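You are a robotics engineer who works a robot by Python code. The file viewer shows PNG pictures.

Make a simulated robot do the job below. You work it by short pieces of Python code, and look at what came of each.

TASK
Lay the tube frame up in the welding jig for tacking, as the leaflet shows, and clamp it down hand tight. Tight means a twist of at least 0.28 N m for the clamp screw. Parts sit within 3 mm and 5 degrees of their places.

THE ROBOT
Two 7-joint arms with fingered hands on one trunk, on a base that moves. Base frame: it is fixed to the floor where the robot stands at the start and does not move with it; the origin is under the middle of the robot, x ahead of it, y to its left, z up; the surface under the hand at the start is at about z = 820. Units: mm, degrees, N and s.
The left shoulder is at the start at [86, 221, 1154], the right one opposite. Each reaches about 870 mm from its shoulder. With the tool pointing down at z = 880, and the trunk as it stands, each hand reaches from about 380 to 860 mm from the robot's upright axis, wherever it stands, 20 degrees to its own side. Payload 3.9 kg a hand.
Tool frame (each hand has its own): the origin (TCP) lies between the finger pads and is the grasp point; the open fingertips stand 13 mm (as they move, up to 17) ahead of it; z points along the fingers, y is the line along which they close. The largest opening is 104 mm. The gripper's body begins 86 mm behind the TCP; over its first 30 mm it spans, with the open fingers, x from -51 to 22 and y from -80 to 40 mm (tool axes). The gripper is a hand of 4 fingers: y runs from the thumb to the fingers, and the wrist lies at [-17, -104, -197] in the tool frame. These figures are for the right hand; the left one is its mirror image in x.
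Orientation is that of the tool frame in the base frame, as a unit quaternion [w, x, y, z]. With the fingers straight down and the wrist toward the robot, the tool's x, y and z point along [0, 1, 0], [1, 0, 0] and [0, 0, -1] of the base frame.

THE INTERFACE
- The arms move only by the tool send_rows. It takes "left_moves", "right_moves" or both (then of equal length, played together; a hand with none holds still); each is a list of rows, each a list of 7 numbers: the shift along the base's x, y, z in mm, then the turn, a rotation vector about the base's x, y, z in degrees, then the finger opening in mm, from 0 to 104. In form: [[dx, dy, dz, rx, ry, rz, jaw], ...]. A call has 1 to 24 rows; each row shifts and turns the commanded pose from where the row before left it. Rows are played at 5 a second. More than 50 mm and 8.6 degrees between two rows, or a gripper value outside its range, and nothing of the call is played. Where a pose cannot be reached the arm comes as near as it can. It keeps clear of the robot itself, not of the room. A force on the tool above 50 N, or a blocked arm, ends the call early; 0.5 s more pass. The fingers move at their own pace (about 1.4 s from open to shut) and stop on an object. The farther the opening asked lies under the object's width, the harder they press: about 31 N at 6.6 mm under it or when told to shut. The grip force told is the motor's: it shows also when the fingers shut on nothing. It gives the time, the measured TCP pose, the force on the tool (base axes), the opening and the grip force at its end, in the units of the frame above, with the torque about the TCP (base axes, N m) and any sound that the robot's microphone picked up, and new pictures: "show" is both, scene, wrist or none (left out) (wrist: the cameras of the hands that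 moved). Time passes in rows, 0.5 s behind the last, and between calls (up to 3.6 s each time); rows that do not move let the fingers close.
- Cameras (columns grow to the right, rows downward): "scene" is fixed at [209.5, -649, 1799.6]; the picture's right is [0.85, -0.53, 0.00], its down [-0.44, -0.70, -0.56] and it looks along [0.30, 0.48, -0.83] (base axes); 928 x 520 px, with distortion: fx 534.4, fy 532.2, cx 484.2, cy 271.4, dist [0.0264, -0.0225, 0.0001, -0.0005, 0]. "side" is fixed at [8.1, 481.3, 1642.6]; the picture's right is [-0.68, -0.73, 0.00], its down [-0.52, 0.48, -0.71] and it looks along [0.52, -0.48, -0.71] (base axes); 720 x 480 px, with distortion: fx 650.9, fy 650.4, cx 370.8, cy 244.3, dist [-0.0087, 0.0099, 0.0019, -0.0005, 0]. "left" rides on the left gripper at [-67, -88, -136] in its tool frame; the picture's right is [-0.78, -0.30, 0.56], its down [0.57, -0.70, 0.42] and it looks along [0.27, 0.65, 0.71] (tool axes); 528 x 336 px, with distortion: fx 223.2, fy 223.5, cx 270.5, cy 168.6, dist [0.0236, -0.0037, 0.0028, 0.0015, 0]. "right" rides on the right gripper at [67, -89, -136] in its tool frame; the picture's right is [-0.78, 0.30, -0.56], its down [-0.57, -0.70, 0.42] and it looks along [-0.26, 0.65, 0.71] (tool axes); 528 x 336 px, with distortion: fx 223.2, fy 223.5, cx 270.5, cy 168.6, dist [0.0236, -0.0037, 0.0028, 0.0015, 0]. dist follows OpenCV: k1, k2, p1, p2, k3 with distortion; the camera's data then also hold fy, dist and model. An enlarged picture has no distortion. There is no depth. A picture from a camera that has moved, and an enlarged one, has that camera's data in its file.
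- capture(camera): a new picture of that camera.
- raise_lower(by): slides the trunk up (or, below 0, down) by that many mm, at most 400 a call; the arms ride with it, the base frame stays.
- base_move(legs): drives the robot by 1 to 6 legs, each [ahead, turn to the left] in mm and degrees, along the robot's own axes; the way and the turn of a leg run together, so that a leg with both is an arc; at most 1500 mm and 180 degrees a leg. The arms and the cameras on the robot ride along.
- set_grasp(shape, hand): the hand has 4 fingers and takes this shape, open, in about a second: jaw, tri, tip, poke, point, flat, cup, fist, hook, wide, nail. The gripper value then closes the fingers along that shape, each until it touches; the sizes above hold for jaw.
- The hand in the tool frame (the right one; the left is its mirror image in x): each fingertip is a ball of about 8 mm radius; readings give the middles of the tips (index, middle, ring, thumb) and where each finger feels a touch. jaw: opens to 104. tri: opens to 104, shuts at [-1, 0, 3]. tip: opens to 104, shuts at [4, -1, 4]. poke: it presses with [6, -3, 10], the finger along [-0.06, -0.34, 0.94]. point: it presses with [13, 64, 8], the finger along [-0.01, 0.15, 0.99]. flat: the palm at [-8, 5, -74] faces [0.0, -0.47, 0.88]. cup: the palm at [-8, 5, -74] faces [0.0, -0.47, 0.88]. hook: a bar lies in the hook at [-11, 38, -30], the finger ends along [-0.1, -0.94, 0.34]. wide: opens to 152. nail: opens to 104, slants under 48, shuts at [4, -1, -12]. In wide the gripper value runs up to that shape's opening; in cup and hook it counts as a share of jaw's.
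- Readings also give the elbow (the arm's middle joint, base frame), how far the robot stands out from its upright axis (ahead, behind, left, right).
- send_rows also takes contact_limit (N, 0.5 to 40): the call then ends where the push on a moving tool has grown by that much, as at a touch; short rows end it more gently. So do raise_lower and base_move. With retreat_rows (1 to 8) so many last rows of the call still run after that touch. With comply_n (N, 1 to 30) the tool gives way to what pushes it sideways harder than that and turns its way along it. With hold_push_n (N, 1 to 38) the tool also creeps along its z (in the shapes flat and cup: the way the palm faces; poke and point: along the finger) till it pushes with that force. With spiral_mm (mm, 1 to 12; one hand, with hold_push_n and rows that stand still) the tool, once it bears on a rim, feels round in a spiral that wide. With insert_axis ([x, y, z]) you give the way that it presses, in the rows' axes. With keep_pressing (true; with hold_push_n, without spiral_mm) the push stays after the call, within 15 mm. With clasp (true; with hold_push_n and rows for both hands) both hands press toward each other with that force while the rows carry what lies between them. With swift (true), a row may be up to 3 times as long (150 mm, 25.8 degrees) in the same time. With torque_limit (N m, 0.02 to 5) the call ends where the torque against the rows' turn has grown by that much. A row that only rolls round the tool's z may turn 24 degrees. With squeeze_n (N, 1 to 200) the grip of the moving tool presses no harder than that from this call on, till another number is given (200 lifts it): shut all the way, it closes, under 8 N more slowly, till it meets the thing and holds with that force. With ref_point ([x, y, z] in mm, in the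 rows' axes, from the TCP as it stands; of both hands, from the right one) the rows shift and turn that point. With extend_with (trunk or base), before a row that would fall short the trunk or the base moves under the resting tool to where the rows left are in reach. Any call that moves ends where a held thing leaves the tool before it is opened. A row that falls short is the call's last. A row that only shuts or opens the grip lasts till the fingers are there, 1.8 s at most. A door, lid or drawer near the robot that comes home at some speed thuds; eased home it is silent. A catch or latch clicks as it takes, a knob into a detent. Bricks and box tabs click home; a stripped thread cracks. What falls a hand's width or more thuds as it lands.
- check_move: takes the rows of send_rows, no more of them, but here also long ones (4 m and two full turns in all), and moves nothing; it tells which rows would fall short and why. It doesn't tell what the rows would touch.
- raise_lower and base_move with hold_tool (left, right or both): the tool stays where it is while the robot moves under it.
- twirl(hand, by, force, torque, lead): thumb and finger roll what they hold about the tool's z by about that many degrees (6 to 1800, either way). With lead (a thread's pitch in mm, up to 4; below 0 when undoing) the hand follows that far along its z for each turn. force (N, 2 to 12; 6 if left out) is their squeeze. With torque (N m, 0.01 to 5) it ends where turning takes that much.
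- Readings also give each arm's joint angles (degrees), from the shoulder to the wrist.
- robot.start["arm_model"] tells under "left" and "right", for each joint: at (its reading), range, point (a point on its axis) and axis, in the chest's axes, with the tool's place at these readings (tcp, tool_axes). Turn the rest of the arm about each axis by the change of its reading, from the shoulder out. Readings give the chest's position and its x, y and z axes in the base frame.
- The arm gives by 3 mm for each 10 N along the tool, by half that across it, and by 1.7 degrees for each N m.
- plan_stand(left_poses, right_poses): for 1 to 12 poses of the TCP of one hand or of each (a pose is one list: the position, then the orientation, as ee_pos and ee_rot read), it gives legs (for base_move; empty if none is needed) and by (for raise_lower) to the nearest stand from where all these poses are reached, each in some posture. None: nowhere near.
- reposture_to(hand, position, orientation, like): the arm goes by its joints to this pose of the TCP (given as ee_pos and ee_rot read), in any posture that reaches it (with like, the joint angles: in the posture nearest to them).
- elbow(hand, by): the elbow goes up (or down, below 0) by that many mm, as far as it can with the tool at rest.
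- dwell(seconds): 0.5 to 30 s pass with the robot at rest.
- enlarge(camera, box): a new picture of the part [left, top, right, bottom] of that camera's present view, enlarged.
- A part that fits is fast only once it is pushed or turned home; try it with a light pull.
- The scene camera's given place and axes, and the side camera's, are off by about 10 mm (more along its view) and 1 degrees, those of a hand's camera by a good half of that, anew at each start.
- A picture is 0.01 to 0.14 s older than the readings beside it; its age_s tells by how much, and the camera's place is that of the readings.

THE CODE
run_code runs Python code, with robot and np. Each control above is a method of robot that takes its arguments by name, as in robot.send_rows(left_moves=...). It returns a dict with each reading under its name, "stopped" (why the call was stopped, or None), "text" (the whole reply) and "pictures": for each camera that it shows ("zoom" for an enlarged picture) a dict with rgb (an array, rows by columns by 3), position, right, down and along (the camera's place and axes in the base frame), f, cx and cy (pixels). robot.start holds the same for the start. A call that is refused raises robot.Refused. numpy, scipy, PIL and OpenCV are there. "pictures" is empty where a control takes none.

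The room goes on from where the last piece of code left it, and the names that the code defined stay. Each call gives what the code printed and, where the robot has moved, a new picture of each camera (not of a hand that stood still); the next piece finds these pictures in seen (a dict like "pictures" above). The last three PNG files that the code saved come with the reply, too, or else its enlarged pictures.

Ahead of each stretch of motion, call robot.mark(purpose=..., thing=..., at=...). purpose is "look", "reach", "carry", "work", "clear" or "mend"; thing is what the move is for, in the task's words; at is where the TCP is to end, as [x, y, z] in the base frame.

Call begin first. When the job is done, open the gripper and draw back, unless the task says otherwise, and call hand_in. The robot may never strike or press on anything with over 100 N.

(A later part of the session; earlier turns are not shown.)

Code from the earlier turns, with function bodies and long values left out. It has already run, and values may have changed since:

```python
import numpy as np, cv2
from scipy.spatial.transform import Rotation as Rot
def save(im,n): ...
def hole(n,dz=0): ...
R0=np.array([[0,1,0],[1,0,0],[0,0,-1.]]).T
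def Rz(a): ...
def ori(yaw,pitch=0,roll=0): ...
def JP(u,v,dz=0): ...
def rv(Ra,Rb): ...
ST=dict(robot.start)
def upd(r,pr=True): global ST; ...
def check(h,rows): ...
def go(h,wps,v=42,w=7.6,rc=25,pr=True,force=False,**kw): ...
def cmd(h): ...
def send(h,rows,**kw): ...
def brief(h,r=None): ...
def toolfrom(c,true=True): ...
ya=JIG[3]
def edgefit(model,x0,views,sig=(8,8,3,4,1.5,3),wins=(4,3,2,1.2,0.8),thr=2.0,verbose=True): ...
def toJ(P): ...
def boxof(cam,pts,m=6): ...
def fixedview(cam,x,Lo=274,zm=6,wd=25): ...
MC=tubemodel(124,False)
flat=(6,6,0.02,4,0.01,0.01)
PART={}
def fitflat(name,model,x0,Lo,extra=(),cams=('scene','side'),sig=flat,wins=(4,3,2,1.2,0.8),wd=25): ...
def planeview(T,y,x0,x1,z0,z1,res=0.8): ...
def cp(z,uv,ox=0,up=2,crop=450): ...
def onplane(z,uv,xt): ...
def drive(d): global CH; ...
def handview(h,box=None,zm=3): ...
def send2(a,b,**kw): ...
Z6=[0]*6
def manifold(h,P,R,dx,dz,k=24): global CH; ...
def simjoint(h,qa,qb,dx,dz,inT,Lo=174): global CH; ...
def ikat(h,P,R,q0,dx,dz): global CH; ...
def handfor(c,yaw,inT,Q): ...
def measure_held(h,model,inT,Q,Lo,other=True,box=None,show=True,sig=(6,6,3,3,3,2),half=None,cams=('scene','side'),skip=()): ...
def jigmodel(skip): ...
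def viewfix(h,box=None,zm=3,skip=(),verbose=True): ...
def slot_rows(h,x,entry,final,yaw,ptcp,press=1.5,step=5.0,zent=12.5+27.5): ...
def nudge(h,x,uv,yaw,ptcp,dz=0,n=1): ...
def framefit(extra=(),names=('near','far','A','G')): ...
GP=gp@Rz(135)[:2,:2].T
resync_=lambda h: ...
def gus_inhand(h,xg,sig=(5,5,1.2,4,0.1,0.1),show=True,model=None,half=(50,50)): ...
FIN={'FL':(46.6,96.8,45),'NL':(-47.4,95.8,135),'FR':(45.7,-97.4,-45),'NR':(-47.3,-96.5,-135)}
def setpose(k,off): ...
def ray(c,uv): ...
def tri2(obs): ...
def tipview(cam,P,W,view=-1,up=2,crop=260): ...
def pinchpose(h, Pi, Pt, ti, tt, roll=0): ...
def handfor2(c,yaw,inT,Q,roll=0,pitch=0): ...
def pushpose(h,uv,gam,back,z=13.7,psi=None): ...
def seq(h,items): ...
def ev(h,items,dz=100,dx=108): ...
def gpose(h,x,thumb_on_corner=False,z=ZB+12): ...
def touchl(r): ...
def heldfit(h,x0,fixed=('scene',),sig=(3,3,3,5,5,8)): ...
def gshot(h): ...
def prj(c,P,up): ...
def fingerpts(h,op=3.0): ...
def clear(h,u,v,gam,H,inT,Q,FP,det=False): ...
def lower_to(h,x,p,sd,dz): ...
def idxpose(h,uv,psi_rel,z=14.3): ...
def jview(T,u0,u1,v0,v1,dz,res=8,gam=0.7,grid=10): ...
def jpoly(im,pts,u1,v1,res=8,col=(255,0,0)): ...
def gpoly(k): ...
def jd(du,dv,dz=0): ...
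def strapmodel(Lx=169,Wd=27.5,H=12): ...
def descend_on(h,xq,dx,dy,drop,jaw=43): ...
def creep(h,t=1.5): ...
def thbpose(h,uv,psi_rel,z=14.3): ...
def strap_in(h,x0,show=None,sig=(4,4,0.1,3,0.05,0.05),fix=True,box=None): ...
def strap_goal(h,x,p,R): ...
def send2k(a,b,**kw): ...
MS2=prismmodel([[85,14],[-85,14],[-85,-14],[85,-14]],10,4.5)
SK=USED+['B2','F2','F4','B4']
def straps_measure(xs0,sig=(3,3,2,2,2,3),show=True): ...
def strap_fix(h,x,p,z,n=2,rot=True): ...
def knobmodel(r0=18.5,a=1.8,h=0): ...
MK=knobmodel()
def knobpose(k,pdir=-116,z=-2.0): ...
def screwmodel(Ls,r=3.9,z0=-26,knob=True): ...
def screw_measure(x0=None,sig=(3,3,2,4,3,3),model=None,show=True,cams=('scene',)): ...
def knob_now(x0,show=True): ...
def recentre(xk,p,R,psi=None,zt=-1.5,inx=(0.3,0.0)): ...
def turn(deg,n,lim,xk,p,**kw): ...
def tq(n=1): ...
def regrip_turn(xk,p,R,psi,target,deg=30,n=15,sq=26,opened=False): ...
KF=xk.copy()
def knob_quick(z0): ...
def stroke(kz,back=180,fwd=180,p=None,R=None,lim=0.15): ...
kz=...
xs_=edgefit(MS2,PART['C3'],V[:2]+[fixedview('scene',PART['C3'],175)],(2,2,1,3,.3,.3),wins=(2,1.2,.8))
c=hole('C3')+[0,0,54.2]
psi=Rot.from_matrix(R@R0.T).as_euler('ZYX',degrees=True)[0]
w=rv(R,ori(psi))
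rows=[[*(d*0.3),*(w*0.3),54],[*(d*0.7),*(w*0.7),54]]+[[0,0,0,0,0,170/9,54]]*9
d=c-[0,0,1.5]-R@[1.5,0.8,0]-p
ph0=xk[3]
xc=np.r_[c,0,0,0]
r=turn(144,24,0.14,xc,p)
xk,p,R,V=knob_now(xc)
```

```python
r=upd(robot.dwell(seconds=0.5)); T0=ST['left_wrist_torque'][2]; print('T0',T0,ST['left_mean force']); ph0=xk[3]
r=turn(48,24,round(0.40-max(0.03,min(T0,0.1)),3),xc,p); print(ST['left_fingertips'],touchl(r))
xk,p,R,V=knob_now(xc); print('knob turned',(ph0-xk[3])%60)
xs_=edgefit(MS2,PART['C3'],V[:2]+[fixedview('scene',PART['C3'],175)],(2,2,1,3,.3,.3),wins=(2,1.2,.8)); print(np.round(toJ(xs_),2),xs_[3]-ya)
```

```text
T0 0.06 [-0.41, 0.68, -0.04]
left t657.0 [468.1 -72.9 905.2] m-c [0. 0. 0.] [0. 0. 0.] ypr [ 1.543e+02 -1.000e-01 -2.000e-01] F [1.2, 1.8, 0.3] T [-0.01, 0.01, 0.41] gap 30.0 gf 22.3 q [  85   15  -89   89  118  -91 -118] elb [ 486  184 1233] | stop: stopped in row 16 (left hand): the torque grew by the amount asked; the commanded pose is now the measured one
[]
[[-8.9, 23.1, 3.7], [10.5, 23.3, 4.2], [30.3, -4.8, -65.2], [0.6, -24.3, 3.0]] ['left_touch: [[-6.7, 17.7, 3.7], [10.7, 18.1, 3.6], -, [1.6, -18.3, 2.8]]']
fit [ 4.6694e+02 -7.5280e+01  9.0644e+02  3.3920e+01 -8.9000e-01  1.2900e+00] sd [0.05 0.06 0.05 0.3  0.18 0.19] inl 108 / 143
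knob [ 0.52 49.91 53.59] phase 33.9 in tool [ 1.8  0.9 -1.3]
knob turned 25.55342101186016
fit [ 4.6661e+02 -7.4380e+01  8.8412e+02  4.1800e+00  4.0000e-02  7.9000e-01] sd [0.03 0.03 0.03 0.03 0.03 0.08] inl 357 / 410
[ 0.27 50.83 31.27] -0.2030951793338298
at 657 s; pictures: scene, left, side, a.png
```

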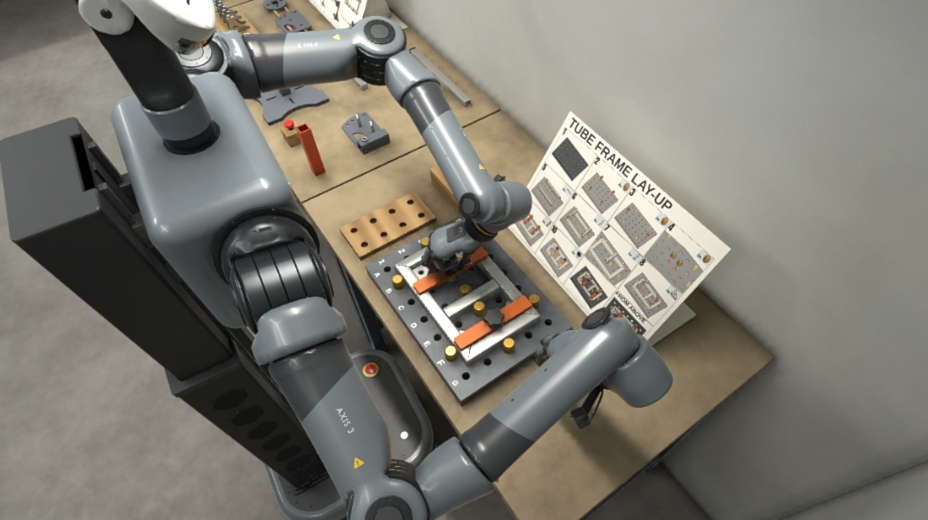

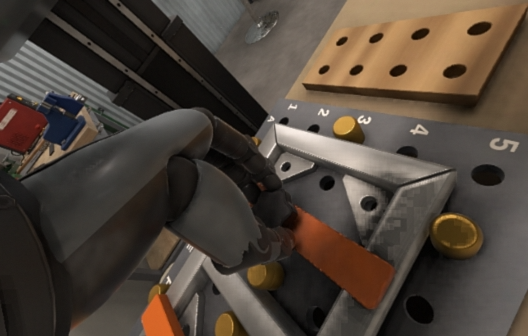

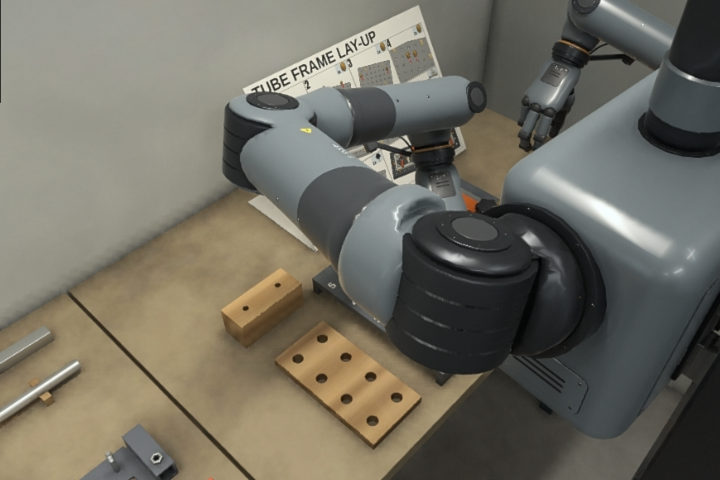

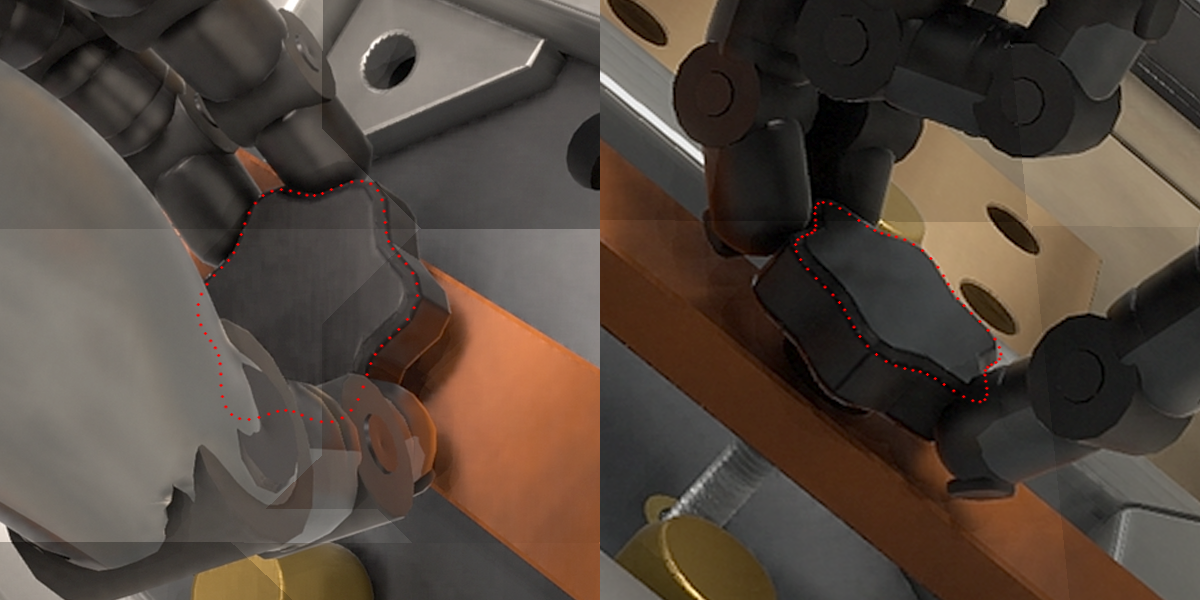

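```python
print([l for l in ST['text'].split('\n') if not l.startswith(('left_','right_','chest'))]); KC=xk.copy()
robot.mark(purpose='clear',thing='clamp screw at C3 and the jig',at=[540.,170.,990.])
r=send('left',[Z6+[56]]); p0,Rc=cmd('left')
r=go('left',[(p0+[0,0,35],Rc,58),(p0+[15,60,75],Rz(15)@Rc,70),([540,170,990],ori(-140),80)])
TL,_=viewfix('left',box=[150,0,528,250],zm=5,skip=SK+['C3','F3']); TR,_=viewfix('right',box=[140,0,420,220],zm=5,skip=SK+['C3','F3'])
Vj=fixedview('scene',np.r_[JP(0,0,25),ya+90,0,0],360,wd=130)
for k in ('C3','F3'):
    x=edgefit(MS2,PART[k],[Vj,TL,TR],(2,2,1,2,.5,.5),wins=(2,1.2,.8),verbose=False); print('strap',k,np.round(toJ(x),2),round(x[3]-ya,2))
for k,K in (('C3',KC),('F3',KF)):
    x=edgefit(MK,K,[Vj,TL,TR],(1,1,1,4,1,1),wins=(1.5,1,.8),verbose=False); print('knob',k,np.round(toJ(x),2),round(x[3]%60,1),round(K[3]%60,1))
Vs,Vd=framefit()
im=jview(Vj,-130,130,-185,185,10,res=4,grid=50)
for k in FIN: jpoly(im,GP@Rz(FIN[k][2])[:2,:2].T+np.sign(FIN[k][:2])*[46.3,96.3],130,185,res=4)
save(im,'a.png')
```

```text
['time_s: 657.0', "left joints allow a turn about the tool's z of: [80.0, -100.0]", 'trunk travel left (down, up): [-703.0, 237.0]', 'robot x, y, heading: [108.3, -0.1, -0.1]', 'stands out: [502.0, 235.0, 287.0, 557.0]', 'stopped in row 16 (left hand): the torque grew by the amount asked; the commanded pose is now the measured one']
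left t661.5 [538.9 167.8 990.4] m-c [-1.1 -2.2  0.4] [ 0.1 -0.2 -0.9] ypr [-1.409e+02  2.000e-01  1.000e-01] F [0.2, -0.8, -0.1] T [-0.01, -0.02, 0.0] gap 79.1 gf 0.1 q [ 80  73 -84 112 132 -76 -96] elb [ 379  437 1306] | stop: None
view left 3 holes; corr [-0.1 -0.2  0.2]
view right 6 holes; corr [ 0.8  0.7 -1. ]
strap C3 [ 0.19 50.72 31.41] -0.19
strap F3 [  -0.77 -100.49   31.39] -0.48
knob C3 [-2.000e-02  4.993e+01  5.391e+01] 32.4 33.9
knob F3 [  -0.12 -100.19   53.83] 38.6 38.1
near [-76.38  -1.4   12.49] -0.07
far [74.99 -0.32 12.5 ] -0.2
A [-2.0000e-02  1.2492e+02  1.2510e+01] 0.5
G [   0.24 -125.68   12.48] -0.41
at 662 s; pictures: scene, left, side, a.png
```

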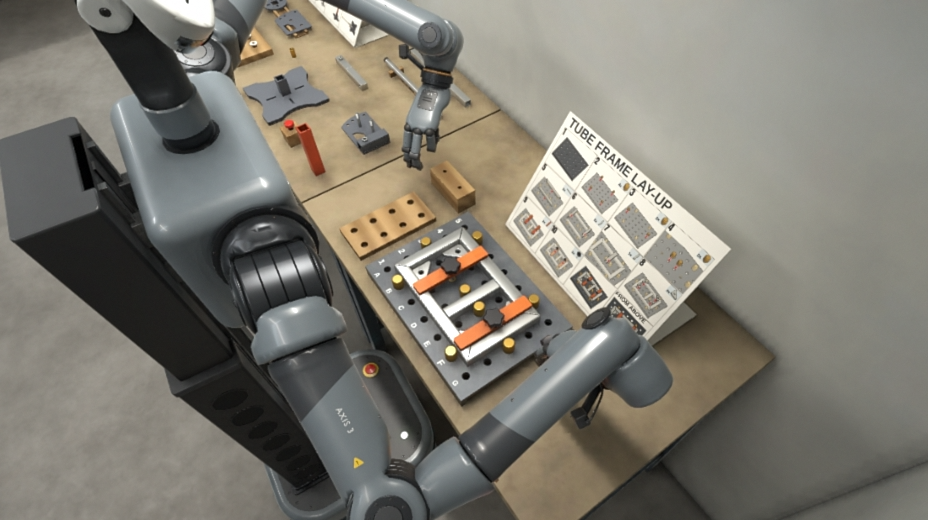

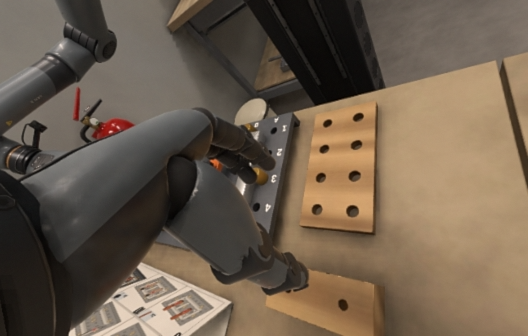

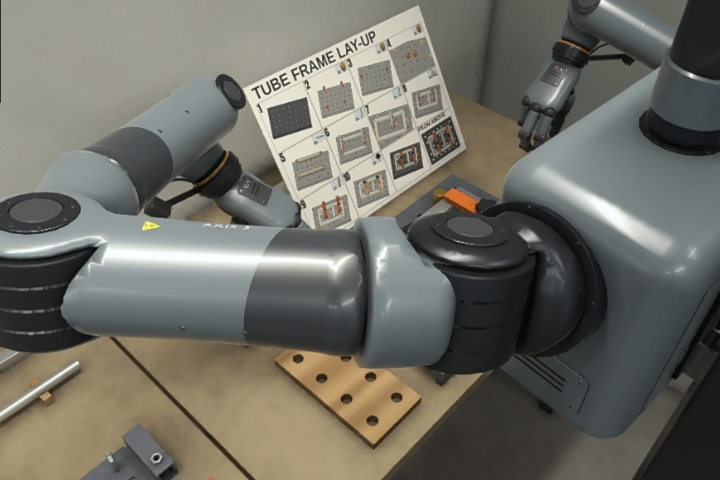

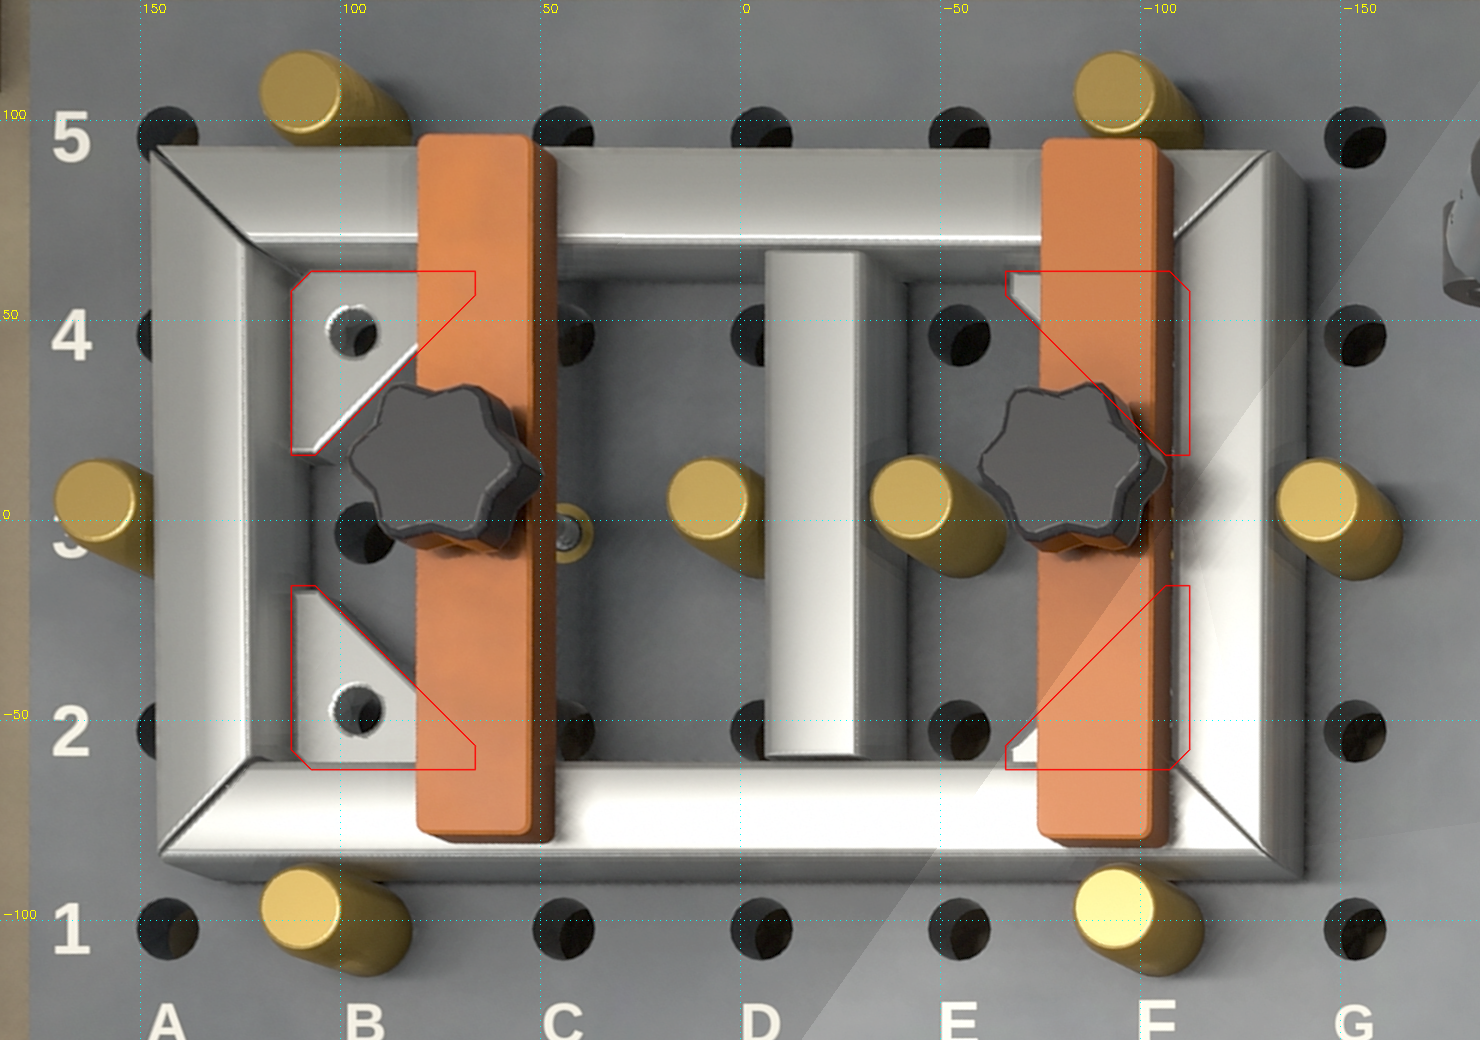

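```python
z=robot.enlarge(camera='side',box=[385,110,475,170])['pictures']['zoom']; save(cv2.resize(z['rgb'],None,fx=1.6,fy=1.6,interpolation=cv2.INTER_CUBIC),'a.png')
a0=robot.start['pictures']['scene']['rgb']; a1=robot.capture(camera='scene')['pictures']['scene']['rgb']
save(np.vstack([a0,a1]),'b.png')
z=robot.enlarge(camera='right',box=[325,250,445,326])['pictures']['zoom']; save(cv2.resize(z['rgb'],None,fx=2,fy=2,interpolation=cv2.INTER_CUBIC),'c.png')
x=edgefit(MC,PART['cross'],[Vj],flat,wins=(2,1.2,.8),verbose=False); print('cross',np.round(toJ(x),2),round((x[3]-ya+90)%180-90,2))
```

```text
cross [ -0.75 -25.35  12.5 ] -0.08
at 662 s; pictures: a.png, b.png, c.png
```

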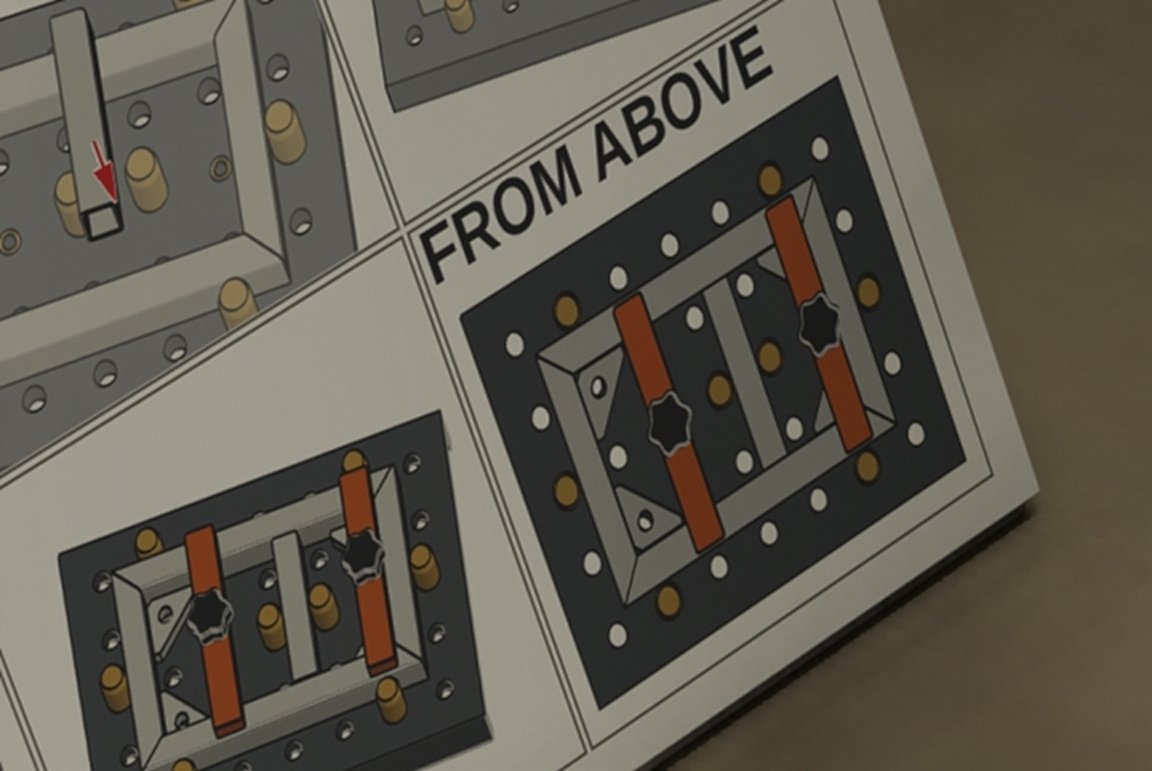

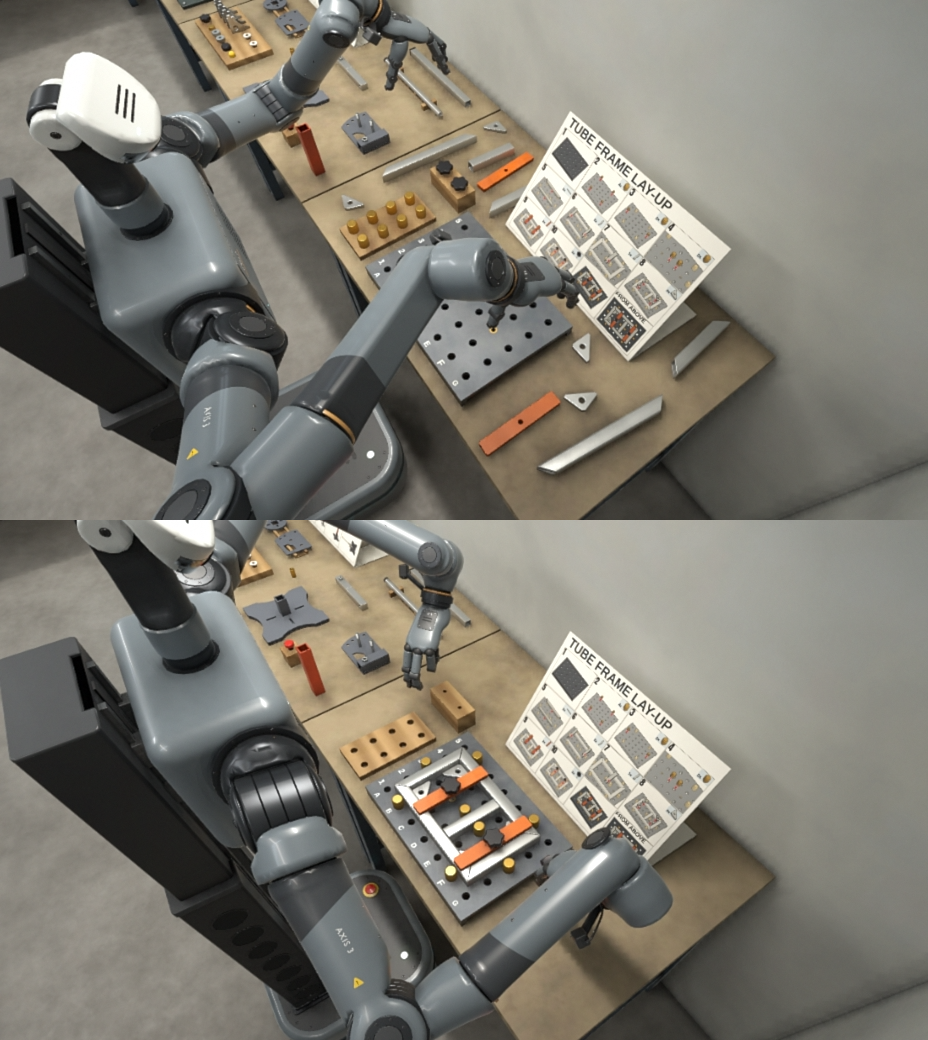

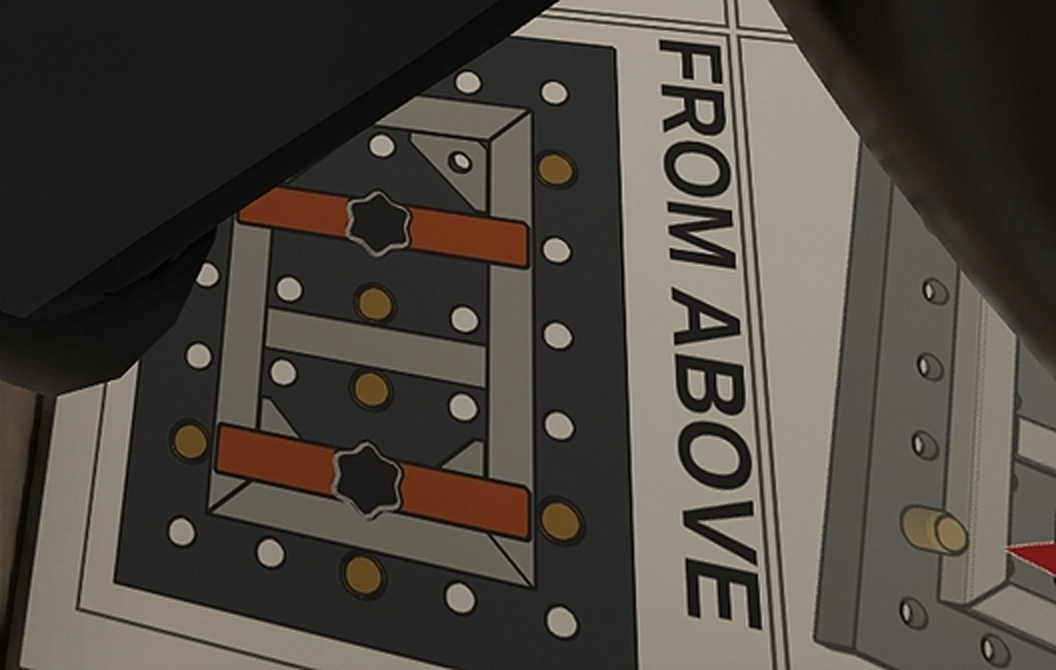

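Request:
hand_in()

```text
Handed in.
```

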